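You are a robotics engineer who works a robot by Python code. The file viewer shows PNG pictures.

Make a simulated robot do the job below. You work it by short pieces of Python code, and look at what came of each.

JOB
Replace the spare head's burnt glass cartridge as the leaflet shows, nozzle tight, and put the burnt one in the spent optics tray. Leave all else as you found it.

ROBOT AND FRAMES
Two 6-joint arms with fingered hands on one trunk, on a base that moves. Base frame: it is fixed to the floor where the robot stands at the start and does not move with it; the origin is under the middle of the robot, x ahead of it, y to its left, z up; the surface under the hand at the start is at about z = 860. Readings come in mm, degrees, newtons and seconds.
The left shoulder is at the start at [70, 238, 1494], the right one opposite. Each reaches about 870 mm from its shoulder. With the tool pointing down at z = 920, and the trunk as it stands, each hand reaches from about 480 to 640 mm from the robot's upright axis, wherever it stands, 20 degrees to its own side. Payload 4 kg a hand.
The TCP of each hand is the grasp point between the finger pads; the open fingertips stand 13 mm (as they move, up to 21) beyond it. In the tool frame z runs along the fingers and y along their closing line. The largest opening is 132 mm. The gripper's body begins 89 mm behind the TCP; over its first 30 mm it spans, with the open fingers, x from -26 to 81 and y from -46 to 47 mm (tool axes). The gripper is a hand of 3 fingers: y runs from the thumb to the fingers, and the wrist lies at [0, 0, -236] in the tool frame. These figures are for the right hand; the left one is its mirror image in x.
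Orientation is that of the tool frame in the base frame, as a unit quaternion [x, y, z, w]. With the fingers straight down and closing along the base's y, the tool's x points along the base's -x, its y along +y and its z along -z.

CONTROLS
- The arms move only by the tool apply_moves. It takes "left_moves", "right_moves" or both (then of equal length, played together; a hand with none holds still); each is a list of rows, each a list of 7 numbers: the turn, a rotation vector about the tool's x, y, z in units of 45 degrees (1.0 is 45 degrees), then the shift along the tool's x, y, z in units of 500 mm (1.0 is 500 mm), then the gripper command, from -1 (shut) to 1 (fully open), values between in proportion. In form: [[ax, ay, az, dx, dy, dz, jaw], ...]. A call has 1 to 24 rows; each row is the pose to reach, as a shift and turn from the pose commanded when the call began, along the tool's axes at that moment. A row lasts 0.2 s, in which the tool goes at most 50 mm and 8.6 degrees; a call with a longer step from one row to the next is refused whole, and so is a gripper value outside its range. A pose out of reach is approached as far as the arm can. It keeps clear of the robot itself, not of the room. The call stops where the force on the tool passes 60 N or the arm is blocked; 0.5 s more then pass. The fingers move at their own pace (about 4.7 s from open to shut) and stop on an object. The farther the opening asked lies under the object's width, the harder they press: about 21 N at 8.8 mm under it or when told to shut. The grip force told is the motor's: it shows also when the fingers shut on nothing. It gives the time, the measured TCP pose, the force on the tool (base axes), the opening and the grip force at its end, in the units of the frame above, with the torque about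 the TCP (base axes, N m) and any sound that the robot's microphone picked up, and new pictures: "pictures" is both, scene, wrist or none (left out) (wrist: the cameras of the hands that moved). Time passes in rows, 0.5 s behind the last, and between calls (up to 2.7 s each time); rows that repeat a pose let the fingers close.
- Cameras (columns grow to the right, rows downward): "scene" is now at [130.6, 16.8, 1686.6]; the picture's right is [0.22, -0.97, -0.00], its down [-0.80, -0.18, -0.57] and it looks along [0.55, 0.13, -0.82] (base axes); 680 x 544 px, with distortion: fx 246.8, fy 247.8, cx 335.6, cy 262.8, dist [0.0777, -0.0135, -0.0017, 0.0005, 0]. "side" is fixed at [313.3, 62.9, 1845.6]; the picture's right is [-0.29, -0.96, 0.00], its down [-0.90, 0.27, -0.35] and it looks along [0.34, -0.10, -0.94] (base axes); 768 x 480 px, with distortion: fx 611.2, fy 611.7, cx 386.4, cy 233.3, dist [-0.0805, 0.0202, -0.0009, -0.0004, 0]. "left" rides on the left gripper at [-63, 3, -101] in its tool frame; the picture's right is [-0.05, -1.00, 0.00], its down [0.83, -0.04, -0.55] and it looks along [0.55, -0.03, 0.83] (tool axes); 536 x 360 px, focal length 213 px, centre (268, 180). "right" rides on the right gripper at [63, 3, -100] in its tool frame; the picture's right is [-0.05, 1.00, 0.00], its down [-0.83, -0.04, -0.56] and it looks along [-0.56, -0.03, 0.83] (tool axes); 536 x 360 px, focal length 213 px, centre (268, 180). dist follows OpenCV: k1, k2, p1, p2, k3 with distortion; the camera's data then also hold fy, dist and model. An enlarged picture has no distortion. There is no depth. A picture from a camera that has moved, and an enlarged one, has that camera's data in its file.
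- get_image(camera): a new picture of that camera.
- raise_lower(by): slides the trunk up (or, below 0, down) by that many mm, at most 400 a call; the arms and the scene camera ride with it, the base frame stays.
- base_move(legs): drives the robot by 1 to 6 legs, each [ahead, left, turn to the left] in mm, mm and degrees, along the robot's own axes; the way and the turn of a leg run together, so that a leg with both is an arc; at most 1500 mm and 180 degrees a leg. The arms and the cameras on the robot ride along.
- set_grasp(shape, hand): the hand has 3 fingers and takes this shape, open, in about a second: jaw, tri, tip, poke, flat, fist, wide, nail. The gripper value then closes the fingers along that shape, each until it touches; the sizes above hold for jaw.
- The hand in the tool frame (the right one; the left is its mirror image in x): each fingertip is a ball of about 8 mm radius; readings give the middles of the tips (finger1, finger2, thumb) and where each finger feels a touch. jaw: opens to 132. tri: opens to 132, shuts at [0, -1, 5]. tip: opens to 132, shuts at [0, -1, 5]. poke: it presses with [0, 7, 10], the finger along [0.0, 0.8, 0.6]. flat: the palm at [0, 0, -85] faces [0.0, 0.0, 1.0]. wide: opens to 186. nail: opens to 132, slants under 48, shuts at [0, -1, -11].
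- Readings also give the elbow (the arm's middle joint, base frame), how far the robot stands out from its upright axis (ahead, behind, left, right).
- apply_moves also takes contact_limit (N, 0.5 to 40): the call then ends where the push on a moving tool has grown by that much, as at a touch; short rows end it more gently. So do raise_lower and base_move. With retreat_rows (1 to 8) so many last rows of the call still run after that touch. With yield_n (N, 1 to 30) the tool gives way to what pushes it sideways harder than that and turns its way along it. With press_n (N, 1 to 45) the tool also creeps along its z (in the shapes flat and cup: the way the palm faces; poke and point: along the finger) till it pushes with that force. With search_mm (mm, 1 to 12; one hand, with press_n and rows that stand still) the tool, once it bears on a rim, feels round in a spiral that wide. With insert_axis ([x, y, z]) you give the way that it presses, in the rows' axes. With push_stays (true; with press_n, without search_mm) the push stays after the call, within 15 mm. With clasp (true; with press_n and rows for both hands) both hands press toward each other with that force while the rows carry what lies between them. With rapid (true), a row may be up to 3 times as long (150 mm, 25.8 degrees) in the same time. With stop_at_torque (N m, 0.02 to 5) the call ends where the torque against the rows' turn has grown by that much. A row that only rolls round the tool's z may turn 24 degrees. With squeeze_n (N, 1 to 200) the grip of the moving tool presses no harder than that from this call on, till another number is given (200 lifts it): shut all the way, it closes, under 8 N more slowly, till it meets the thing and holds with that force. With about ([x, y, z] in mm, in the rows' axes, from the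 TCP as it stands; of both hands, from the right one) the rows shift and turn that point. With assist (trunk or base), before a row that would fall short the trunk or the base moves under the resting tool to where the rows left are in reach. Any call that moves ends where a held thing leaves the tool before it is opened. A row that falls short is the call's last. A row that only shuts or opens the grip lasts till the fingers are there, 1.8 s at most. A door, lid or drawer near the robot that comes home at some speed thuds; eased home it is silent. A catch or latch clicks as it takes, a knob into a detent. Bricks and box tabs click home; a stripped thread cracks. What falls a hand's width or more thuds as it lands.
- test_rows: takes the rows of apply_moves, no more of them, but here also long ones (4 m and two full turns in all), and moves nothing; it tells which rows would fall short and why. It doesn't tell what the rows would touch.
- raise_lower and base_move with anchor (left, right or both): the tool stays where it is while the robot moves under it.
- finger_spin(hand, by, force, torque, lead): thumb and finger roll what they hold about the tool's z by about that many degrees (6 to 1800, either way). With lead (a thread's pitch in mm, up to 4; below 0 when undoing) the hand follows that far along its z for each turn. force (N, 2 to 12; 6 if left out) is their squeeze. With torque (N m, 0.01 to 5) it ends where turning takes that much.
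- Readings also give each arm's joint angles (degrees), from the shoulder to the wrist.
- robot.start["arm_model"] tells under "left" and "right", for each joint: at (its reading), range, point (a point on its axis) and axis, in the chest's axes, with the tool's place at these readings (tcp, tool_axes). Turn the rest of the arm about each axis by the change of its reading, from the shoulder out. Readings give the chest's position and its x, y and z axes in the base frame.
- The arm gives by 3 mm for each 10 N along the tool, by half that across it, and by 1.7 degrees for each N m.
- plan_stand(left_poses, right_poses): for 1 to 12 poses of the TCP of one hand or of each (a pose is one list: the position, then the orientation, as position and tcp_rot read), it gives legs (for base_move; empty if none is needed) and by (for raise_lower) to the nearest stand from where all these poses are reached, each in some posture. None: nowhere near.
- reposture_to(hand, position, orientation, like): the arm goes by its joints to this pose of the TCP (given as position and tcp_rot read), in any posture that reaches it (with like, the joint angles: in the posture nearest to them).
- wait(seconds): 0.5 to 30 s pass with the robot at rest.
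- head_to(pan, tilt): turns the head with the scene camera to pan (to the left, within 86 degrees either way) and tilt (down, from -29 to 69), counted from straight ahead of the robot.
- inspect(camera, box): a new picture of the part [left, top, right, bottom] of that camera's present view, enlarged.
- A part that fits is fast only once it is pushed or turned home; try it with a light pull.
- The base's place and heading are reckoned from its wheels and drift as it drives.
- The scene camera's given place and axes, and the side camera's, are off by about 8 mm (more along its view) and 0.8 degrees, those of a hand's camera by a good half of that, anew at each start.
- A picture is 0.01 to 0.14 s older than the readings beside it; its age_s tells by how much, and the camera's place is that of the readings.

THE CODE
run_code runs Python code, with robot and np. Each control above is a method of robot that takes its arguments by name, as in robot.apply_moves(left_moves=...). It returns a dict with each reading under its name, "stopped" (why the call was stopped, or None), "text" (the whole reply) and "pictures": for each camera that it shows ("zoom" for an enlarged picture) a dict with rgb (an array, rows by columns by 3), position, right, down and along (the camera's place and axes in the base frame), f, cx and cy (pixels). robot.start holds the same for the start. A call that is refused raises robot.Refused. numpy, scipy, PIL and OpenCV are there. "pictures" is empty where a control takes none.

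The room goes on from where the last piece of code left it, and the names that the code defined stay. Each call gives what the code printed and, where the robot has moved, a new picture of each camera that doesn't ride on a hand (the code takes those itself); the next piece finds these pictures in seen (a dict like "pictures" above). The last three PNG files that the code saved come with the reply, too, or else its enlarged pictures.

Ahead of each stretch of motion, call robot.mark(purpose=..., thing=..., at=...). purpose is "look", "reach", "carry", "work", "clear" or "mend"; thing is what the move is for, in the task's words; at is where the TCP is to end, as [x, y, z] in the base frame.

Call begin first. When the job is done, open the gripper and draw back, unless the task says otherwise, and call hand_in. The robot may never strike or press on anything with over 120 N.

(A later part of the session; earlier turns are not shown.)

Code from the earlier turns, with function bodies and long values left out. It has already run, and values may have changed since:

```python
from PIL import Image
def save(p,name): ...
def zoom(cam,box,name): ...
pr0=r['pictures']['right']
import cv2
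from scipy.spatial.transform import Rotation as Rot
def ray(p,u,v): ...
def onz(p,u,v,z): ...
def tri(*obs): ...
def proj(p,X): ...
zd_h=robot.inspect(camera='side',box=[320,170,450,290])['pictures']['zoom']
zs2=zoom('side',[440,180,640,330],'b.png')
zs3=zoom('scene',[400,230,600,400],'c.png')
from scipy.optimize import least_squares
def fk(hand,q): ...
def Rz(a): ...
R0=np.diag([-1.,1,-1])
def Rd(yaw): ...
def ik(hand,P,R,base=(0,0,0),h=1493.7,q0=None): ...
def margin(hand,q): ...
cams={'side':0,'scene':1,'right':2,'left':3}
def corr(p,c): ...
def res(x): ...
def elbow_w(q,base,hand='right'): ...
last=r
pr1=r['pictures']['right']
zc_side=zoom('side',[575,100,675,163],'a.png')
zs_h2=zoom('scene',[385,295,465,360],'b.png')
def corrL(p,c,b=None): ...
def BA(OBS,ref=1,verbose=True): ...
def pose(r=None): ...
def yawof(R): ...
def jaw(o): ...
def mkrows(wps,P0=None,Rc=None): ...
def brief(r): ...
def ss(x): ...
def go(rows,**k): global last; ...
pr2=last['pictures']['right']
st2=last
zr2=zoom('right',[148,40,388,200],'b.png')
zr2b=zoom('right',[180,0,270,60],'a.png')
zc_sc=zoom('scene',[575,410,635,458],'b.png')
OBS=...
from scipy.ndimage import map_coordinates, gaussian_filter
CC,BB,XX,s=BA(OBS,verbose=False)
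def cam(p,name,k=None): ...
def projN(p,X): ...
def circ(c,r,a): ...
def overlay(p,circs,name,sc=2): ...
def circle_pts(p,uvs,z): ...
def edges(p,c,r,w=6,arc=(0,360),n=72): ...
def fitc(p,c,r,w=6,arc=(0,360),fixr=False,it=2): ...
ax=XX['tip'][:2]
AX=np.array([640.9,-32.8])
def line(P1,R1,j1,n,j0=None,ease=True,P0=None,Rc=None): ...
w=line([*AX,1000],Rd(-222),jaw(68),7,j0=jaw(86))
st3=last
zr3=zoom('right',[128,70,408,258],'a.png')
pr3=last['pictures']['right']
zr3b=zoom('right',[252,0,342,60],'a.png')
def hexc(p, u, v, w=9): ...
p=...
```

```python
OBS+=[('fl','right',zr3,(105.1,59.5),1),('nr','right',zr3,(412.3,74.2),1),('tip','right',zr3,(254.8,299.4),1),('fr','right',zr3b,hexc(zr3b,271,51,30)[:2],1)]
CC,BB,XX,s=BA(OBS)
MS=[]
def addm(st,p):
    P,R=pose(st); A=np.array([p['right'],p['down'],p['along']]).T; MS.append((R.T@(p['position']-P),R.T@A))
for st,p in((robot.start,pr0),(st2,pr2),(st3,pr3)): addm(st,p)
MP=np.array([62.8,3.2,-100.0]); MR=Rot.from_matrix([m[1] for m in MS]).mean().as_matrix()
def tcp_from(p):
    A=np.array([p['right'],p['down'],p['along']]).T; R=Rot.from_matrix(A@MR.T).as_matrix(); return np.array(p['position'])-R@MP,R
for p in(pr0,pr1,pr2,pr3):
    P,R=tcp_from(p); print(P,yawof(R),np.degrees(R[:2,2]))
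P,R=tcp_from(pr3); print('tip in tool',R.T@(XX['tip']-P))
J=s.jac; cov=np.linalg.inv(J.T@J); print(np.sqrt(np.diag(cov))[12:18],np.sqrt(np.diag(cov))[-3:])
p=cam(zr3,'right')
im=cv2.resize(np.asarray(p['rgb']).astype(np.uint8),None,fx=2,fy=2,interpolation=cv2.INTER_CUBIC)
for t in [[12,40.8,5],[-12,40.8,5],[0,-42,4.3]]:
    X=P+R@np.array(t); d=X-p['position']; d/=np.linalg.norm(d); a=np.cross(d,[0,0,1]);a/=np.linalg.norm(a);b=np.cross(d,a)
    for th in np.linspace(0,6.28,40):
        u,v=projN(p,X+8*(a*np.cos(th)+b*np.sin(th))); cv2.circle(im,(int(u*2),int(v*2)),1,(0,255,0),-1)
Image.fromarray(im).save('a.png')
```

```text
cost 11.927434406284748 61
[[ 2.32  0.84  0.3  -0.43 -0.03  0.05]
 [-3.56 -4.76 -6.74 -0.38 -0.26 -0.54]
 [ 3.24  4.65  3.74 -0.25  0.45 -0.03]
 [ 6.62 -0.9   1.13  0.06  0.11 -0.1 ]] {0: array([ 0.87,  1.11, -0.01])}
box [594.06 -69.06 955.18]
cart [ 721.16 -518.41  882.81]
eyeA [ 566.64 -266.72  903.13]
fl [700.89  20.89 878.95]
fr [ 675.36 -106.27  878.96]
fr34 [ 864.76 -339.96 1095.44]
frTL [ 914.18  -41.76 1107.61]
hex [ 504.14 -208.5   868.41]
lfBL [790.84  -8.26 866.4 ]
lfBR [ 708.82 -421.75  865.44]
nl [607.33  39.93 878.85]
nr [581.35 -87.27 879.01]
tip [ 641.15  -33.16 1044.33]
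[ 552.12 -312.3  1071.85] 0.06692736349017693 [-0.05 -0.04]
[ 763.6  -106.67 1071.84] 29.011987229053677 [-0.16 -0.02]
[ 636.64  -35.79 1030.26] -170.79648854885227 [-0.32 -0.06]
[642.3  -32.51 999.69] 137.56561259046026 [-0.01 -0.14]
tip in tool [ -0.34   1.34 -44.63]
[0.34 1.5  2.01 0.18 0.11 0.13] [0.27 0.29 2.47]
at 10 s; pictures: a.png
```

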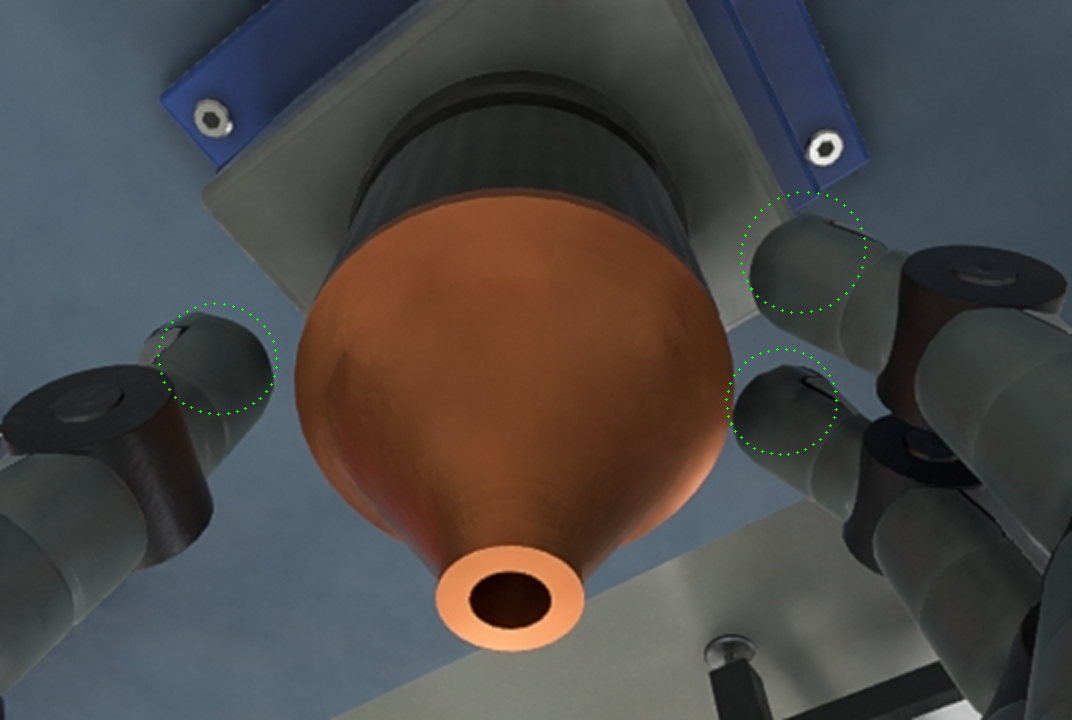

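```python
def look():
    p=robot.get_image(camera='right')['pictures']['right']; return p
def go(rows,**k):
    global last,CUR,pic
    rows=[[float(v) for v in w] for w in rows]
    last=robot.apply_moves(right_moves=rows,pictures='wrist',**k); pic=last['pictures']['right']; addm(last,pic); CUR=tcp_from(pic); brief(last); return last
CUR=tcp_from(pr3)
def pose(r=None):
    if r is None: return CUR[0].copy(),CUR[1].copy()
    return np.array(r['right_position'],float),Rot.from_quat(r['right_tcp_rot']).as_matrix()
def brief(r):
    P,R=CUR
    print('t',r['time_s'],'P',P,'read',r['right_position'],'yaw %.1f'%yawof(R),'tilt',np.degrees(R[:2,2]),'F',r['right_contact_force'],'M',r['right_moment'],'open',r['right_opening'],'grip',r['right_finger_force'],'q',r['right_joint angles'],'tips',r['right_fingertips'],'stopped',r['stopped'])
    for l in r['text'].split('\n'):
        k=l.split(':')[0]
        if k not in robot.start: print('   ',l)
go([[0,0,0,-.3/500,1.0/500,2/500,jaw(62)],[0,0,0,-.3/500,1.0/500,2/500,-1]])
robot.mark(purpose='work',thing='nozzle',at=[641,-33,1000])
go([[0,0,-a/45,0,0,0,-1] for a in (2,4,6)])
```

```text
t 11.8 P [641.31 -31.37 996.9 ] read [640.5, -31.2, 996.5] yaw 137.7 tilt [-0.04 -0.05] F [1.2, 0.3, 0.2] M [0.02, 0.01, 0.06] open 47.5 grip 21.0 q [11.6, -8.3, 0.0, 91.9, -8.5, -103.4, 160.9] tips [[11.5, 31.0, 5.1], [-12.7, 30.2, 4.7], [-1.0, -32.5, 3.8]] stopped None
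    right_touch: [[10.1, 25.9, 4.8], [-9.9, 25.8, 5.4], [-0.5, -27.3, 4.1]]
    right joints allow a turn about the tool's z of: [10.0, -330.0]
t 12.8 P [639.68 -32.57 997.14] read [639.5, -31.8, 996.9] yaw 143.1 tilt [-0.02  0.02] F [-2.0, 0.5, -0.4] M [-0.02, 0.0, -0.38] open 47.1 grip 21.2 q [11.5, -8.3, 0.0, 92.0, -8.3, -103.3, 155.6] tips [[11.5, 31.0, 5.1], [-12.9, 29.8, 4.6], [-1.0, -32.5, 3.8]] stopped None
    right_touch: [[9.7, 26.6, 6.0], [-10.0, 25.4, 4.9], [0.6, -27.0, 4.4]]
    right joints allow a turn about the tool's z of: [10.0, -320.0]
at 13 s; pictures: scene, side
```

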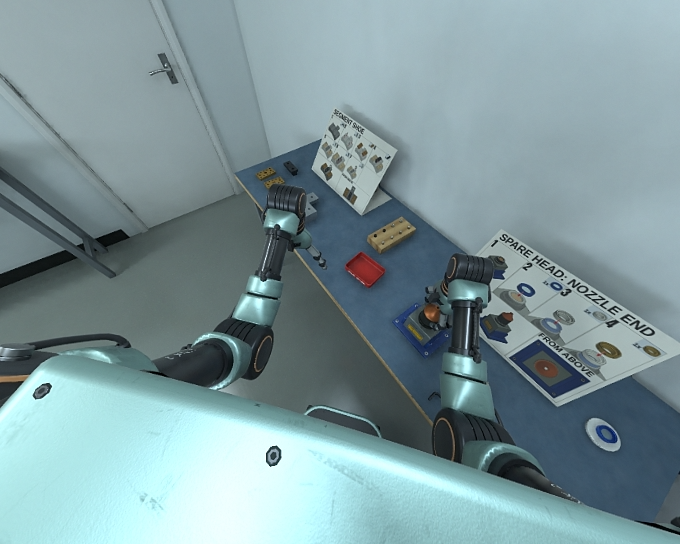

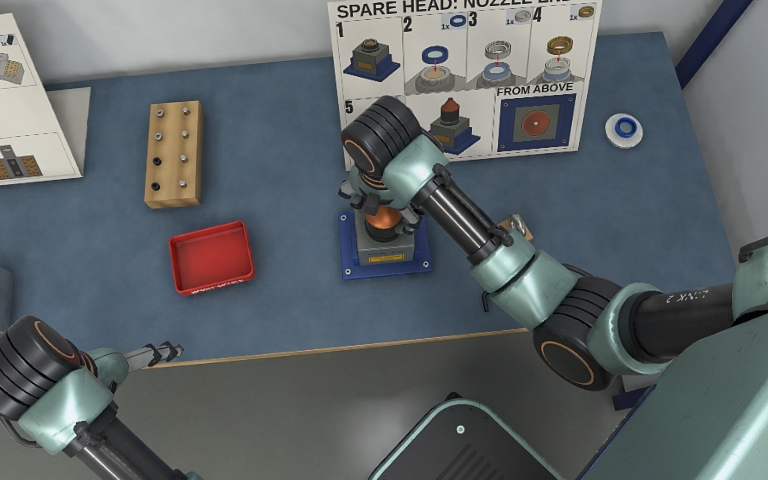

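```python
zg0=zoom('right',[128,70,408,258],'b.png'); picg0=pic
angs=[6,16,32]+list(np.arange(54,300,22.3))+[309,314]
go([[0,0,-a/45,0,0,0,-1] for a in angs],stop_at_torque=0.9)
zg1=zoom('right',[128,70,408,258],'a.png'); picg1=pic; save(pic,'c.png')
```

```text
t 16.5 P [642.23 -30.87 998.68] read [640.9, -30.8, 997.6] yaw 97.7 tilt [ 0.39 -0.08] F [1.8, 1.7, -0.3] M [-0.03, -0.01, -0.02] open 47.3 grip 20.9 q [11.4, -8.4, 0.0, 92.3, -8.6, -103.3, -159.2] tips [[11.5, 31.0, 5.1], [-12.9, 29.8, 4.6], [-1.0, -32.5, 3.8]] stopped None
    right_touch: [[10.3, 26.2, 4.1], [-10.0, 25.5, 5.3], [0.4, -26.4, 4.7]]
    right joints allow a turn about the tool's z of: [330.0, -10.0]
at 16 s; pictures: scene, side, b.png, a.png, c.png
```

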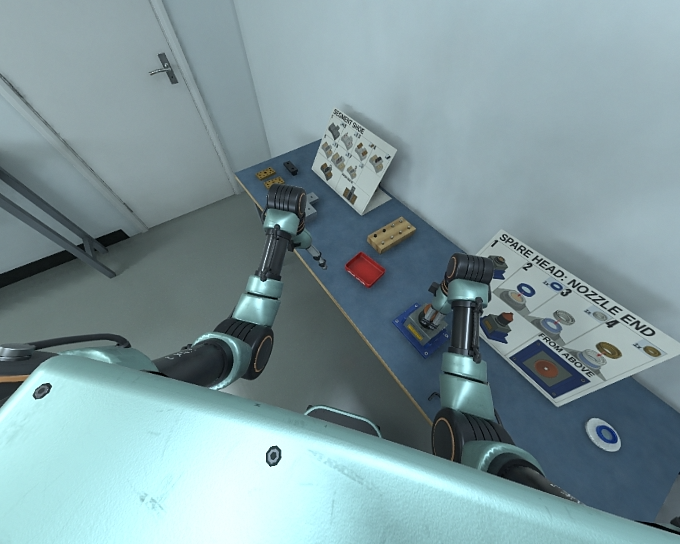

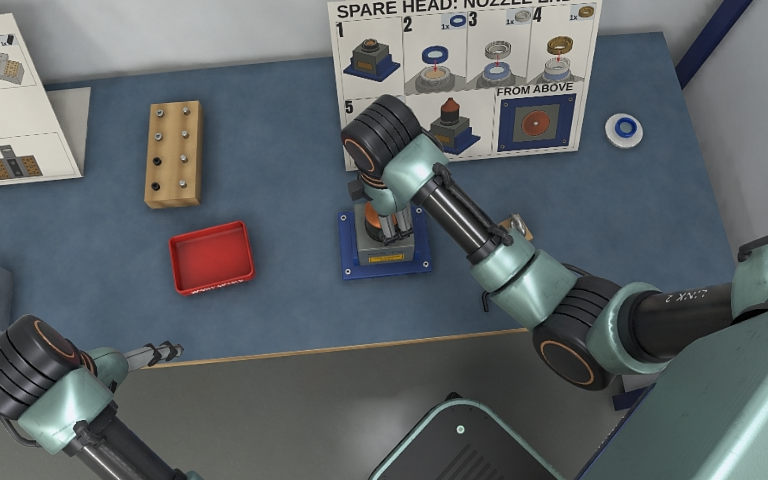

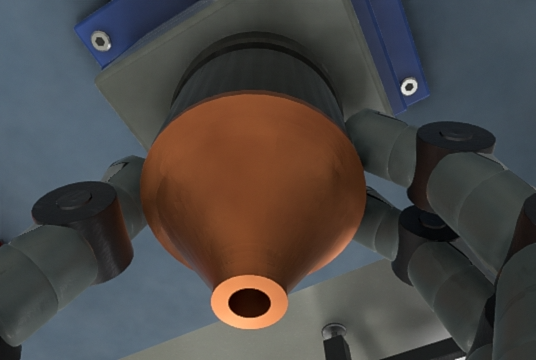

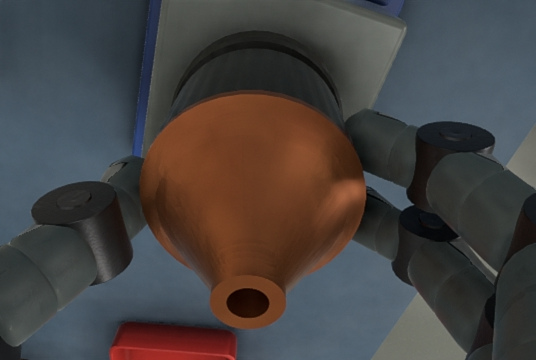

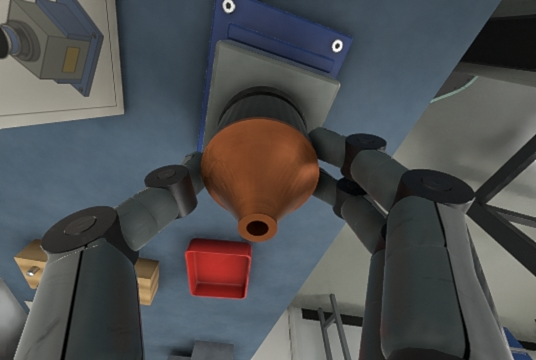

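```python
go([[0,0,0,0,0,-d/500,-1] for d in (0.8,1.6,2.4)],contact_limit=4)
zg2=zoom('right',[128,70,408,258],'a.png')
```

```text
t 17.2 P [642.21 -30.94 998.84] read [640.9, -30.8, 997.7] yaw 97.7 tilt [ 0.42 -0.12] F [2.0, 2.2, -2.0] M [-0.01, 0.01, -0.06] open 47.3 grip 21.0 q [11.4, -8.5, 0.0, 92.4, -8.7, -103.4, -159.2] tips [[11.5, 31.0, 5.1], [-12.9, 29.8, 4.6], [-1.0, -32.5, 3.8]] stopped None
    right_touch: [[10.5, 25.7, 5.0], [-10.1, 25.4, 5.3], [1.6, -26.7, 4.3]]
    right joints allow a turn about the tool's z of: [330.0, -10.0]
at 17 s; pictures: scene, side, a.png
```

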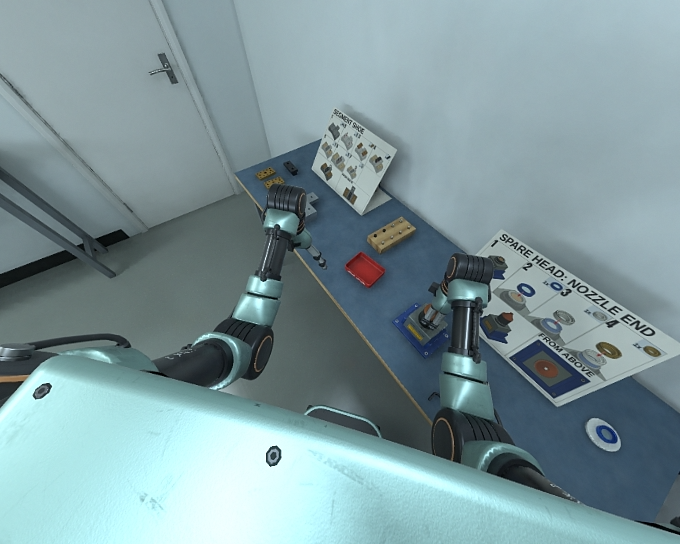

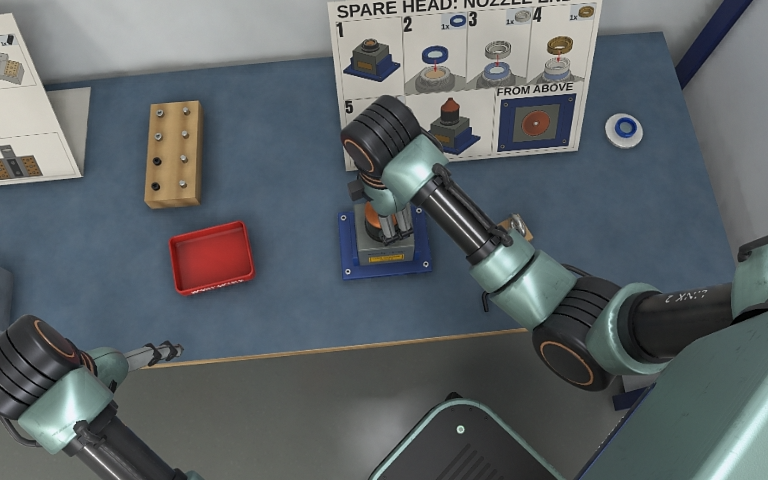

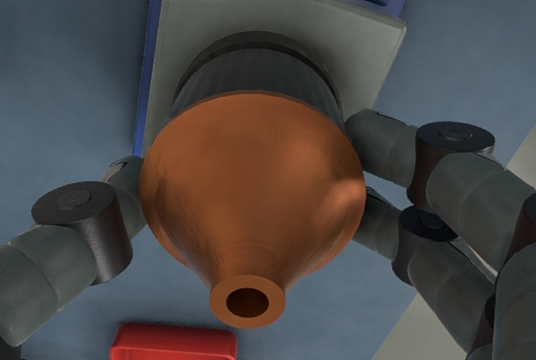

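```python
def rest(s=0.5):
    global last,CUR,pic
    last=robot.wait(seconds=s); pic=look(); CUR=tcp_from(pic); brief(last)
rest()
zg2=zoom('right',[203,75,323,155],'a.png')
zs=zoom('scene',[405,300,455,340],'b.png')
```

```text
t 17.7 P [642.21 -30.95 998.83] read [640.9, -30.8, 997.7] yaw 97.7 tilt [ 0.42 -0.12] F [1.7, 2.5, -1.7] M [0.02, 0.03, -0.06] open 47.3 grip 20.4 q [11.4, -8.5, 0.0, 92.4, -8.8, -103.4, -159.2] tips [[11.5, 31.0, 5.1], [-12.9, 29.8, 4.6], [-1.0, -32.5, 3.8]] stopped None
    left_mean force: [-0.21, -0.26, -0.25]
    right_mean force: [1.51, 2.48, -2.12]
    right_touch: [[9.9, 25.2, 5.3], [-9.6, 24.8, 5.1], [1.3, -27.3, 3.5]]
at 18 s; pictures: scene, side, a.png, b.png
```

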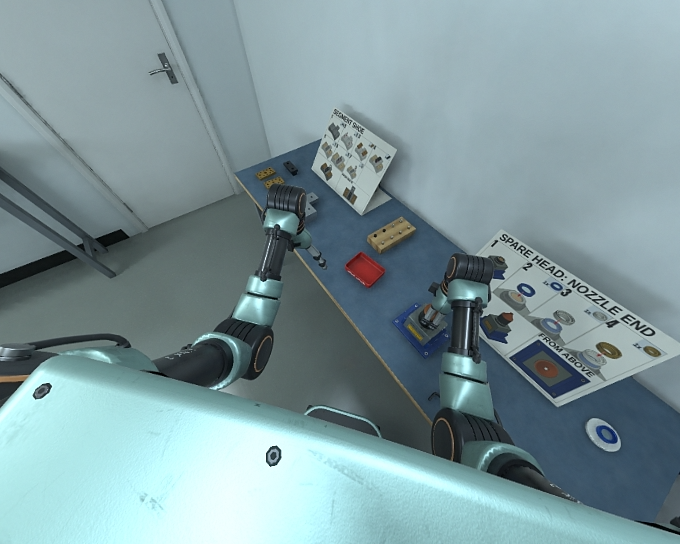

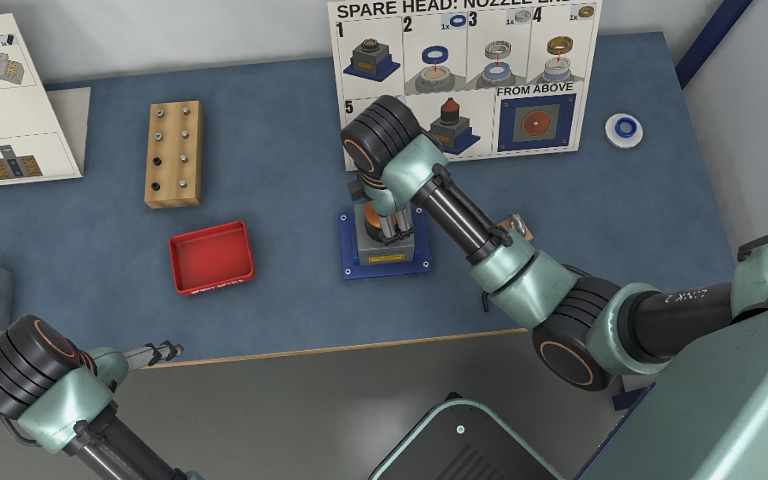

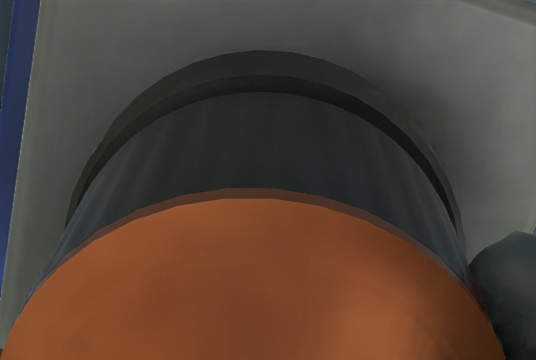

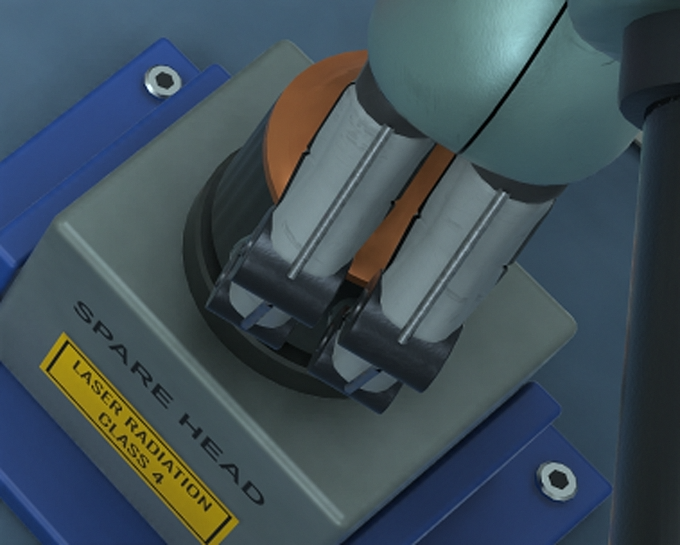

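```python
def prof(A,vmax=23.5):
    # roll angles, eased at both ends
    n=int(np.ceil((abs(A)-48)/vmax)); mid=(abs(A)-48)/n
    return np.sign(A)*np.cumsum([8,16]+[mid]*n+[16,8])
def regrip(A,op=60):
    rows=[[0,0,0,0,0,0,jaw(op)]]+[[0,0,a/45,0,0,0,jaw(op)] for a in prof(A)]+[[0,0,A/45,0,0,0,-1]]
    return go(rows)
regrip(320); zg3=zoom('right',[128,70,408,258],'b.png'); picg3=pic
go([[0,0,a/45,0,0,0,-1] for a in prof(-320)],stop_at_torque=0.9)
zg4=zoom('right',[128,70,408,258],'a.png'); picg4=pic
go([[0,0,0,0,0,-d/500,-1] for d in (1,2,3,4)],contact_limit=5)
zg5=zoom('right',[128,70,408,258],'c.png'); picg5=pic
```

```text
t 23.3 P [ 641.6   -33.09 1000.39] read [641.5, -31.1, 998.7] yaw 137.8 tilt [ 0.26 -0.27] F [0.2, 0.0, -0.2] M [0.0, 0.01, 0.02] open 47.4 grip 20.9 q [11.6, -8.5, 0.0, 92.4, -8.9, -103.7, 160.8] tips [[12.0, 32.9, 4.8], [-11.9, 30.6, 5.2], [0.5, -31.7, 4.2]] stopped None
    right_touch: [[9.9, 27.4, 5.4], [-9.1, 26.0, 5.0], [0.5, -26.1, 4.3]]
    right joints allow a turn about the tool's z of: [10.0, -330.0]
t 27.0 P [ 642.09  -31.11 1001.41] read [641.0, -32.2, 1000.1] yaw 97.9 tilt [0.09 0.2 ] F [2.1, -0.5, 2.3] M [0.0, 0.05, -0.04] open 46.9 grip 20.3 q [11.6, -8.2, 0.0, 92.6, -8.3, -103.9, -159.3] tips [[12.0, 32.9, 4.8], [-11.9, 30.6, 5.2], [0.5, -31.7, 4.2]] stopped None
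    right_touch: [[10.1, 27.3, 4.8], [-9.3, 26.4, 4.5], [-0.1, -26.2, 4.1]]
    right joints allow a turn about the tool's z of: [330.0, -10.0]
t 28.5 P [ 641.7   -31.79 1000.67] read [641.0, -32.3, 1000.3] yaw 98.1 tilt [0.02 0.16] F [3.1, 1.8, -1.0] M [-0.01, 0.03, -0.08] open 46.5 grip 21.0 q [11.6, -8.2, 0.0, 92.7, -8.1, -104.1, -159.5] tips [[12.0, 32.9, 4.8], [-12.3, 29.6, 5.1], [0.5, -31.7, 4.2]] stopped stopped in row 4 (right hand): the force on the tool changed by as much as was asked; the commanded pose now lies on the row's line, as far along as the tool got
    right_touch: [[10.0, 26.7, 5.5], [-8.3, 26.1, 5.0], [0.1, -26.4, 4.0]]
    right joints allow a turn about the tool's z of: [330.0, -10.0]
    stopped in row 4 (right hand): the force on the tool changed by as much as was asked; the commanded pose now lies on the row's line, as far along as the tool got
at 28 s; pictures: scene, side, b.png, a.png, c.png
```

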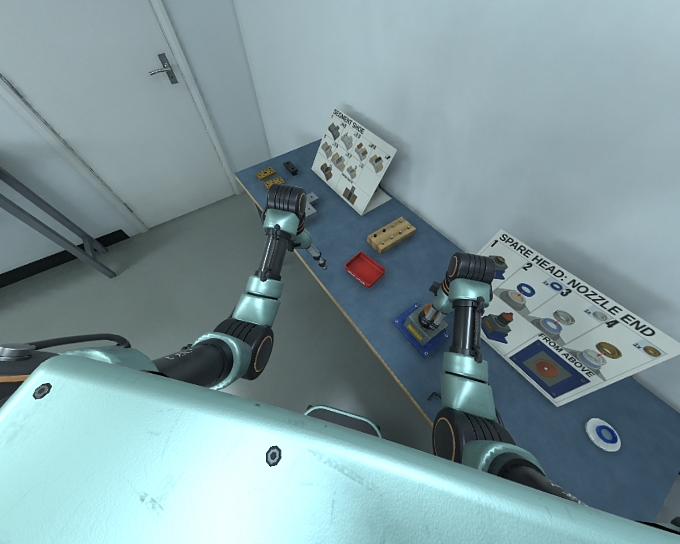

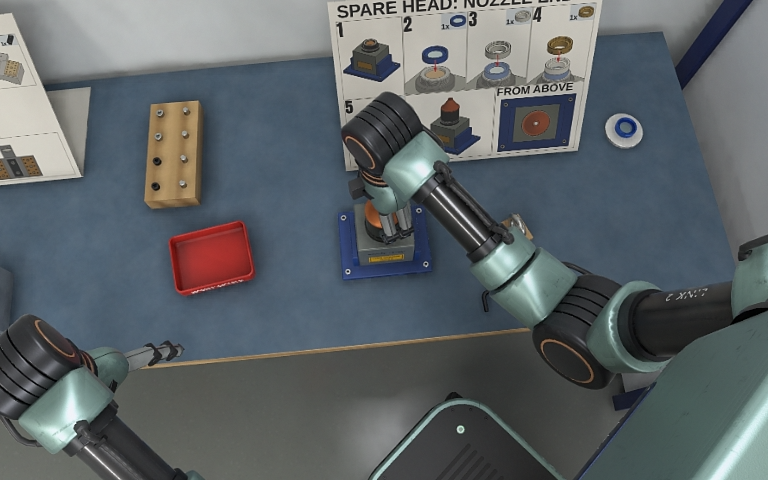

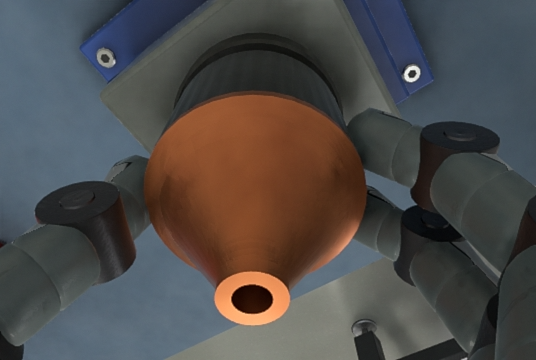

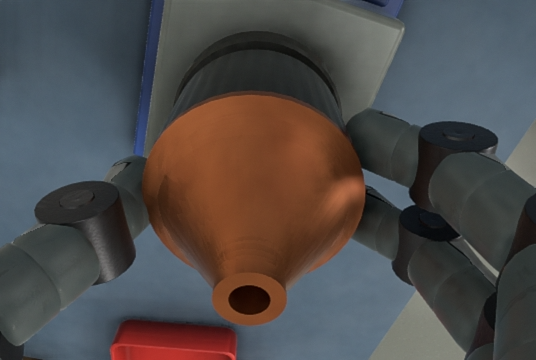

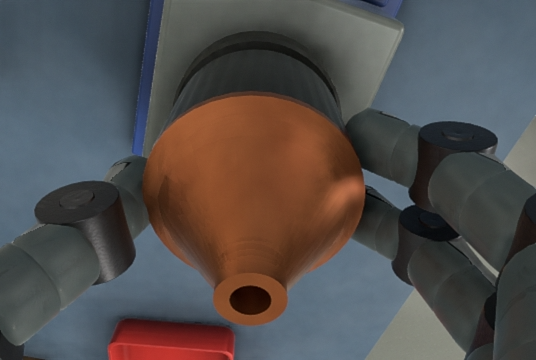

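```python
regrip(320); zg6=zoom('right',[128,70,408,258],'b.png'); picg6=pic
go([[0,0,a/45,0,0,0,-1] for a in prof(-320)],stop_at_torque=0.9)
zg7=zoom('right',[128,70,408,258],'a.png'); picg7=pic
go([[0,0,0,0,0,-d/500,-1] for d in (1.5,3,4.5,6,7.5)],contact_limit=7)
zg8=zoom('right',[128,70,408,258],'c.png'); picg8=pic
```

```text
t 34.4 P [ 640.98  -33.39 1002.89] read [641.5, -31.9, 1001.0] yaw 137.7 tilt [ 0.14 -0.26] F [0.1, 0.3, 0.9] M [0.01, 0.0, -0.04] open 47.3 grip 21.3 q [11.6, -8.5, 0.0, 92.7, -8.9, -104.1, 160.9] tips [[12.2, 30.7, 4.9], [-12.5, 30.6, 4.8], [0.0, -33.6, 4.0]] stopped None
    right_touch: [[9.3, 25.2, 5.5], [-8.6, 27.2, 5.3], [-1.3, -27.1, 3.7]]
    right joints allow a turn about the tool's z of: [10.0, -330.0]
t 38.1 P [ 641.74  -34.07 1002.39] read [641.1, -33.0, 1002.4] yaw 97.7 tilt [ 0.41 -0.07] F [1.9, 0.8, 2.1] M [-0.02, 0.16, -0.03] open 47.1 grip 20.5 q [11.4, -8.4, 0.0, 93.2, -8.6, -104.1, -159.3] tips [[12.2, 30.7, 4.9], [-12.5, 30.6, 4.8], [0.0, -33.6, 4.0]] stopped None
    right_touch: [[8.1, 26.5, 4.9], [-9.3, 25.8, 5.6], [-1.1, -27.0, 3.3]]
    right joints allow a turn about the tool's z of: [330.0, -10.0]
t 39.6 P [ 641.13  -32.24 1002.05] read [641.0, -32.9, 1002.7] yaw 97.7 tilt [0.11 0.06] F [2.0, -0.7, -1.0] M [-0.01, 0.1, -0.05] open 46.8 grip 20.8 q [11.5, -8.5, 0.0, 93.1, -8.7, -104.3, -159.3] tips [[11.7, 29.9, 5.1], [-12.5, 30.6, 4.8], [0.0, -33.6, 4.0]] stopped stopped in row 5 (right hand): the force on the tool changed by as much as was asked; the commanded pose now lies on the row's line, as far along as the tool got
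    right_touch: [[8.6, 25.6, 4.9], [-8.7, 25.7, 4.5], [-0.9, -27.2, 3.9]]
    right joints allow a turn about the tool's z of: [330.0, -10.0]
    stopped in row 5 (right hand): the force on the tool changed by as much as was asked; the commanded pose now lies on the row's line, as far along as the tool got
at 40 s; pictures: scene, side, b.png, a.png, c.png
```

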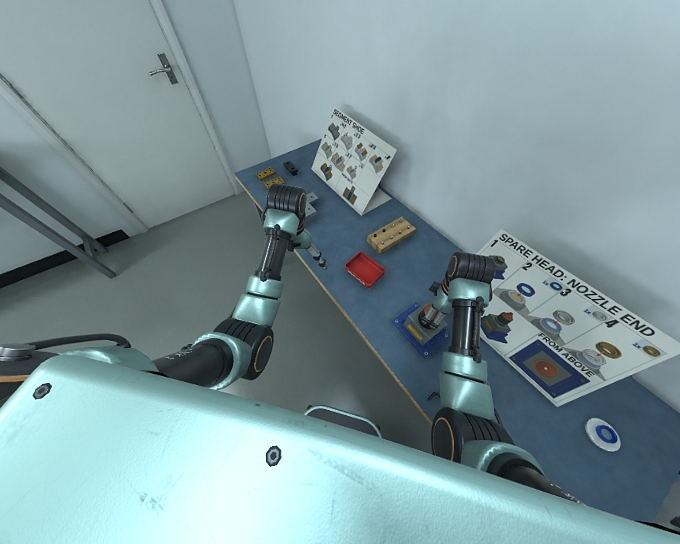

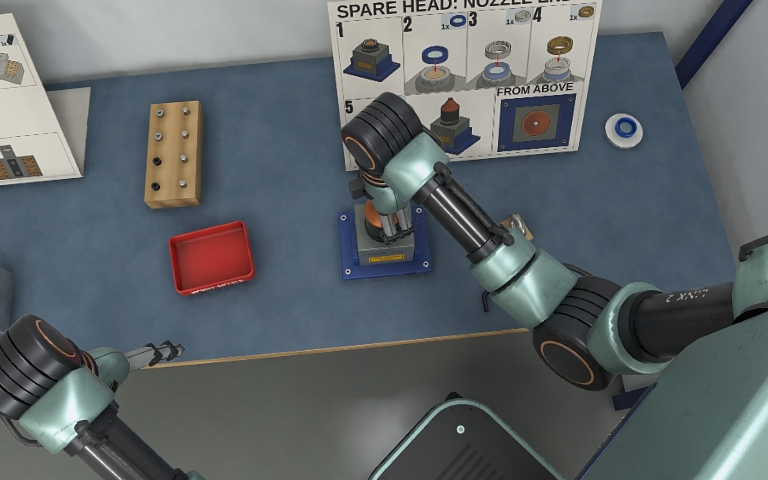

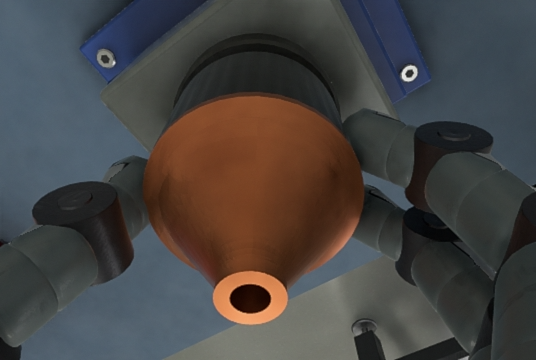

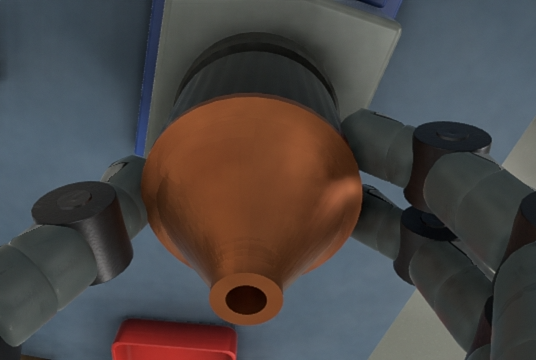

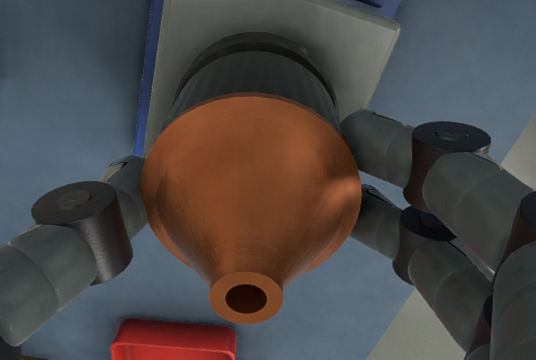

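```python
zsd=zoom('side',[320,170,450,290],'/tmp/x.png')
a=np.asarray(zd_h['rgb'])[80:310,280:480]; b=np.asarray(zsd['rgb'])[80:310,280:480]
im=np.hstack([a,b]).astype(float); im=255*(im/255)**.6
Image.fromarray(cv2.resize(im.astype(np.uint8),None,fx=3,fy=3,interpolation=cv2.INTER_CUBIC)).save('a.png')
def toolcam(p):
    # the picture's camera, corrected, in the tool frame flipped so that z is up (x=-tool x, y=tool y)
    q=dict(p); A=R0@MR; q['position']=R0@MP; q['right'],q['down'],q['along']=A.T; return corrL(q,CC[2])
for n,z in [('zr3',zr3),('g0',zg0),('g1',zg1),('g3',zg3),('g4',zg4),('g5',zg5),('g6',zg6),('g7',zg7),('g8',zg8)]:
    p=toolcam(z); c,r,e,k=fitc(p,(0,0,13),28,w=10,arc=(75,285))
    h=p['position'][2]-13; sc=28/r; c3=p['position']+(c-p['position'])*sc
    c2,r2,e2,k2=fitc(p,(c3[0],c3[1],-44),30,w=4,arc=(125,235))
    print(n,c3,e,'| flange',c2,r2,e2)
```

```text
zr3 [ 0.56  1.21 11.46] 0.05 | flange [ -0.37   1.12 -44.  ] 29.44 0.01
g0 [-1.09  0.36 13.7 ] 0.04 | flange [ -0.98   0.32 -44.  ] 30.08 0.02
g1 [-1.14  0.24 13.8 ] 0.06 | flange [ -1.46   0.44 -44.  ] 29.85 0.01
g3 [-0.47  0.79 12.32] 0.05 | flange [ -1.26   0.79 -44.  ] 29.39 0.03
g4 [-0.5   0.39 12.38] 0.05 | flange [ -2.2    0.69 -44.  ] 29.03 0.03
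g5 [-0.3   0.4  12.19] 0.05 | flange [ -1.8    0.47 -44.  ] 29.44 0.01
g6 [ 0.01  0.31 11.71] 0.05 | flange [ -1.69   0.26 -44.  ] 28.86 0.01
g7 [ 0.12 -0.17 11.81] 0.06 | flange [ -1.95   0.36 -44.  ] 28.93 0.03
g8 [ 0.09 -0.3  11.56] 0.05 | flange [ -2.14   0.06 -44.  ] 28.81 0.03
at 40 s; pictures: x.png, a.png
```

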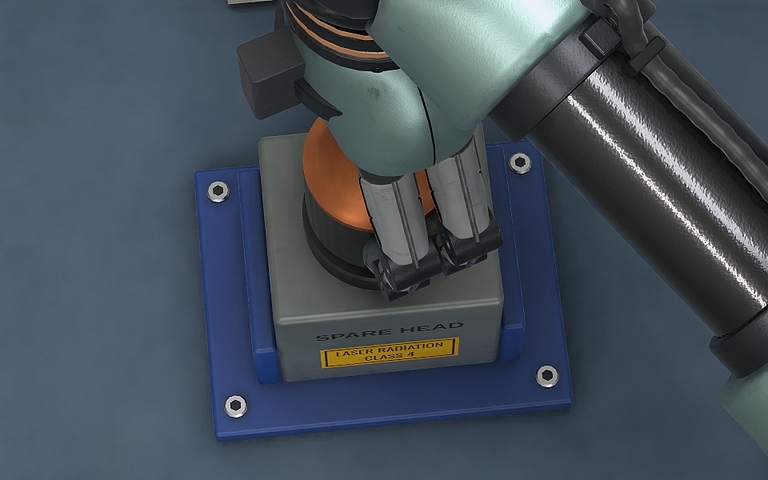

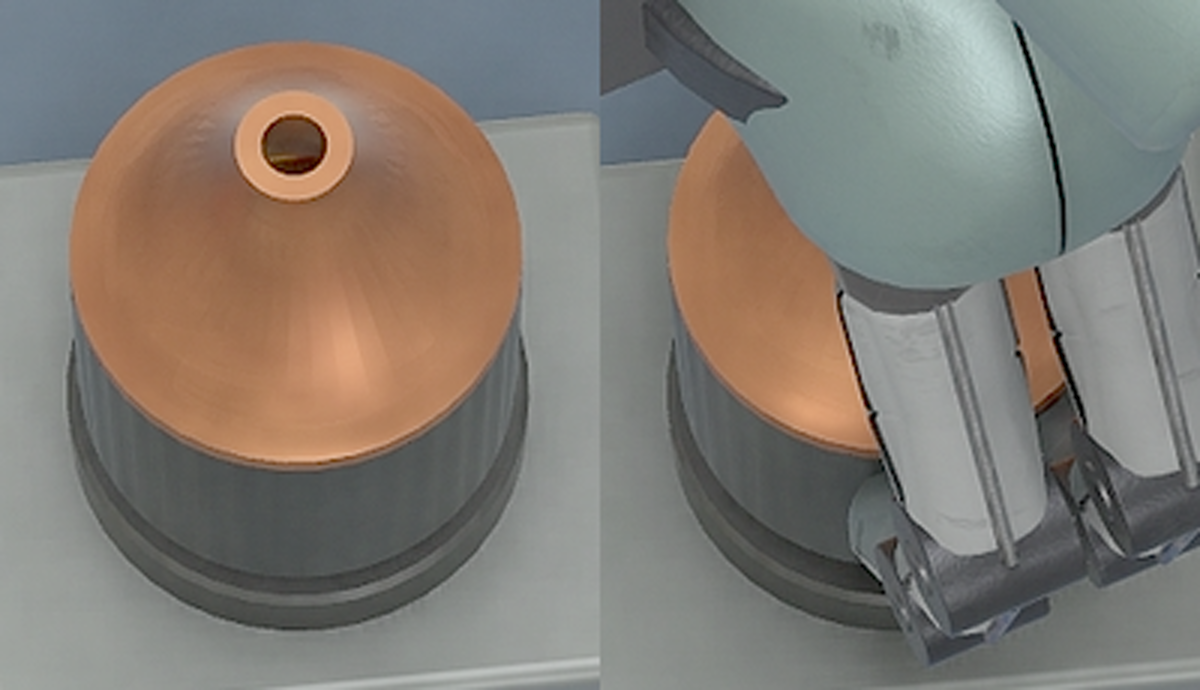

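```python
regrip(320); zg9=zoom('right',[128,70,408,258],'b.png'); picg9=pic
go([[0,0,a/45,0,0,0,-1] for a in prof(-320)],stop_at_torque=0.9)
zg10=zoom('right',[128,70,408,258],'a.png'); picg10=pic; Pthread=CUR[0].copy()
go([[0,0,0,0,0,-d/500,-1] for d in (1.5,3,4.5,6,7.5)],contact_limit=7)
zg11=zoom('right',[128,70,408,258],'c.png'); picg11=pic
```

```text
t 45.5 P [ 640.41  -32.52 1003.86] read [640.9, -31.1, 1003.1] yaw 137.8 tilt [ 0.26 -0.05] F [0.7, 1.1, 0.6] M [-0.01, 0.0, 0.05] open 47.7 grip 21.1 q [11.5, -8.5, 0.0, 93.3, -8.8, -104.4, 160.7] tips [[12.0, 31.9, 5.5], [-12.5, 30.6, 4.8], [0.0, -33.6, 4.0]] stopped None
    right_touch: [[9.9, 25.6, 5.5], [-10.8, 25.9, 5.5], [1.3, -28.0, 3.2]]
    right joints allow a turn about the tool's z of: [10.0, -330.0]
t 49.1 P [ 640.94  -32.76 1004.52] read [641.8, -32.2, 1003.8] yaw 97.9 tilt [ 0.25 -0.23] F [1.7, 1.3, 1.0] M [0.01, -0.01, 0.01] open 47.2 grip 20.6 q [11.5, -8.5, 0.0, 93.3, -9.0, -104.5, -159.5] tips [[12.0, 31.9, 5.5], [-11.8, 29.8, 4.8], [0.0, -33.6, 4.0]] stopped None
    right_touch: [[10.2, 25.6, 5.2], [-10.0, 24.6, 4.0], [0.9, -27.8, 3.4]]
    right joints allow a turn about the tool's z of: [330.0, -10.0]
t 50.4 P [ 640.35  -33.83 1011.33] read [639.9, -32.5, 1009.3] yaw 97.6 tilt [ 0.31 -0.23] F [0.6, 0.2, -1.6] M [-0.03, 0.03, 0.0] open 47.1 grip 21.1 q [11.7, -8.6, 0.0, 94.1, -9.1, -105.5, -159.5] tips [[12.0, 31.9, 5.5], [-12.0, 31.5, 5.3], [0.0, -33.6, 4.0]] stopped None
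    right_touch: [[10.3, 26.7, 5.1], [-9.7, 24.6, 4.6], [1.1, -26.9, 4.5]]
    right joints allow a turn about the tool's z of: [330.0, -10.0]
at 50 s; pictures: scene, side, b.png, a.png, c.png
```

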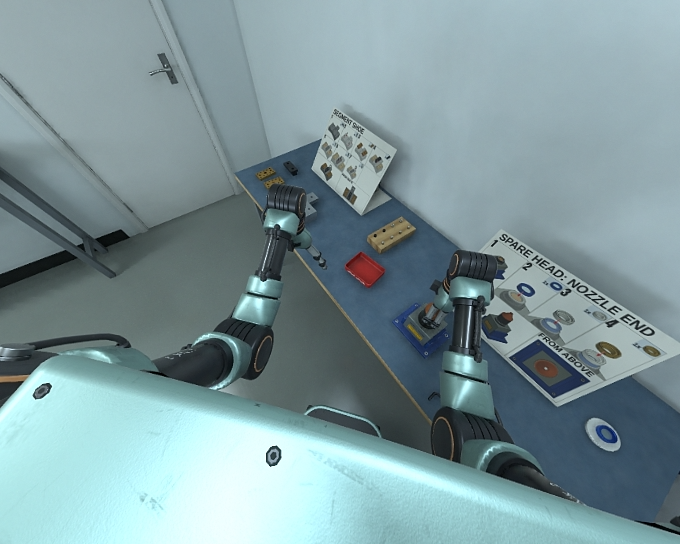

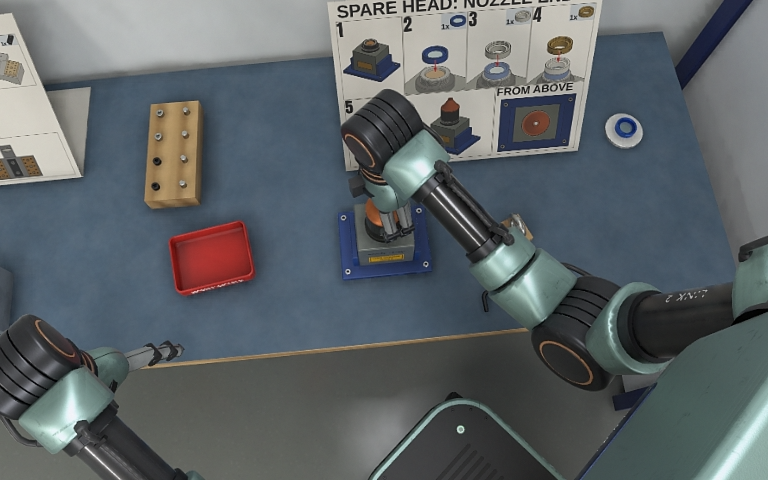

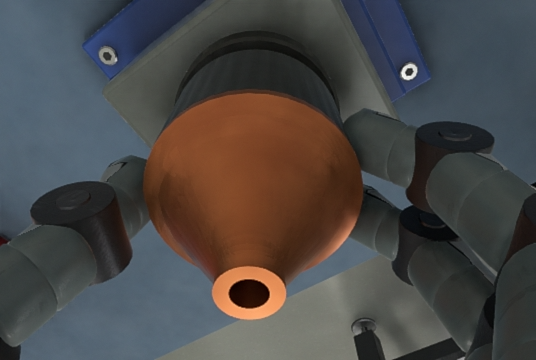

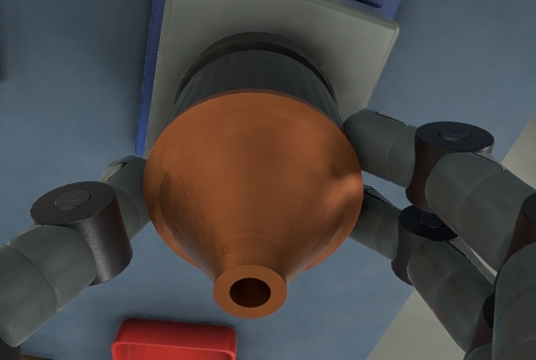

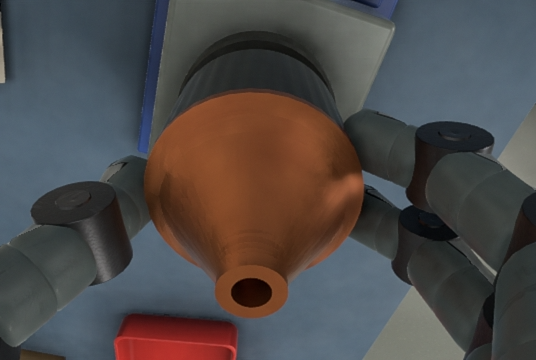

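```python
NP=np.array([665,-185.])
robot.mark(purpose='carry',thing='nozzle',at=[665,-185,897])
P0,Rc=pose()
w=line(P0+[0,0,47],Rc,-1,8)
print(robot.test_rows(right_moves=mkrows(w))['text'])
go(mkrows(w),contact_limit=5)
zs=zoom('scene',[400,290,460,338],'b.png'); zg12=zoom('right',[128,40,408,228],'a.png'); pic12=pic
```

```text
every row is in reach
right fingertips at the last pose, as now bent (base frame): [[612.0, -49.0, 1052.0], [608.0, -25.0, 1052.0], [673.0, -28.0, 1054.0]]
t 52.7 P [ 640.3   -32.24 1057.88] read [640.1, -30.8, 1056.4] yaw 97.7 tilt [ 0.33 -0.17] F [-0.2, 0.3, -2.0] M [0.01, -0.01, 0.03] open 47.1 grip 21.2 q [13.8, -9.9, 0.0, 100.0, -10.8, -113.3, -160.7] tips [[12.0, 31.9, 5.5], [-12.0, 31.5, 5.3], [0.0, -33.6, 4.0]] stopped None
    right_touch: [[9.7, 25.7, 5.1], [-10.2, 25.2, 4.7], [0.7, -28.0, 3.6]]
    right joints allow a turn about the tool's z of: [330.0, -10.0]
at 53 s; pictures: scene, side, b.png, a.png
```

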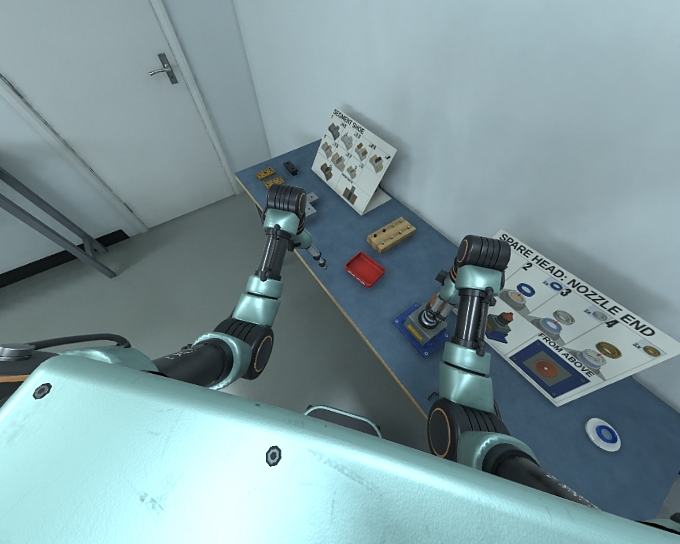

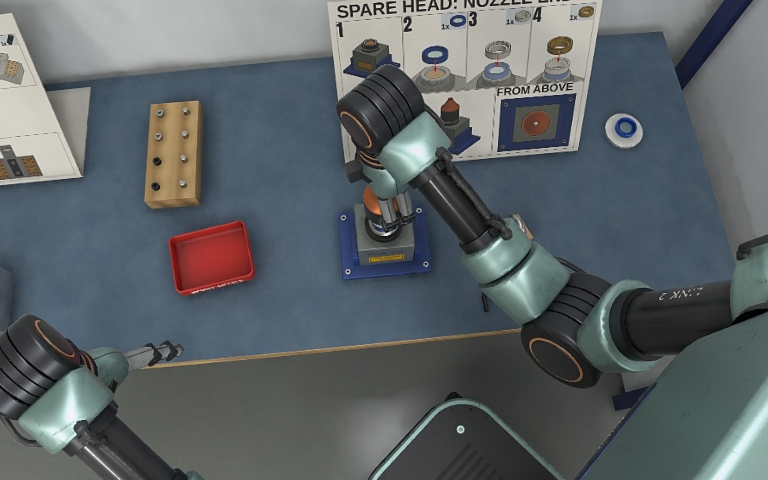

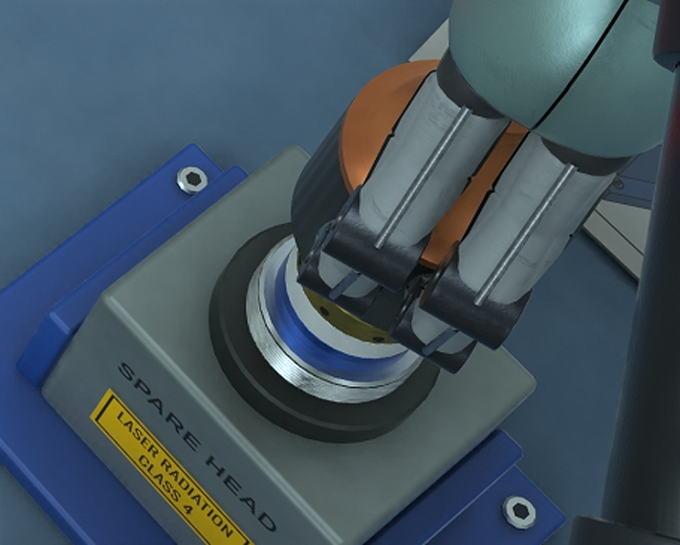

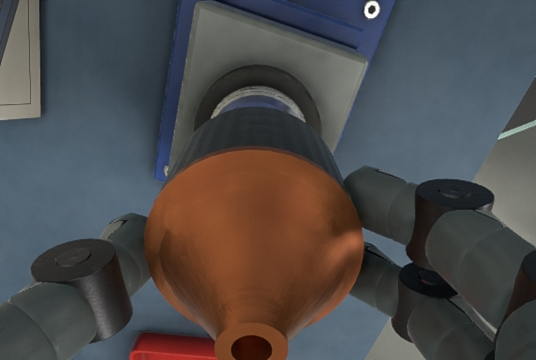

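```python
p=cam(zs,'scene'); ax=XX['tip'][:2]
print(projN(p,XX['fl']),projN(p,XX['fr']))
def zof(p,u,v,r,ax=ax):
    o,d=ray(p,u,v); a=d[:2]@d[:2]; b=2*d[:2]@(o[:2]-ax); c=(o[:2]-ax)@(o[:2]-ax)-r*r
    t=(-b-np.sqrt(b*b-4*a*c))/(2*a); return o+t*d
print('blue bottom',zof(p,310,361,19),'blue top',zof(p,320,344,19),'white top',zof(p,330,329,19))
pe=cam(zs2,'side',0); pe2=cam(zs3,'scene',0)
print('eye top',tri((pe,318,140),(pe2,179,208)), 'block',[onz(pe,*uv,902) for uv in [(232,148),(310,109),(357,183),(280,223)]])
```

```text
[192.42 180.37] [520.75 512.71]
blue bottom [622.21 -34.7  975.04] blue top [622.16 -33.94 985.91] white top [622.15 -33.51 995.61]
eye top (array([ 577.04, -234.87,  962.83]), [1.0, 1.0]) block [array([ 604.29, -211.83,  902.  ]), array([ 612.93, -258.87,  902.  ]), array([ 567.02, -267.17,  902.  ]), array([ 558.18, -221.02,  902.  ])]
at 53 s; pictures: none, as the robot has not moved
```

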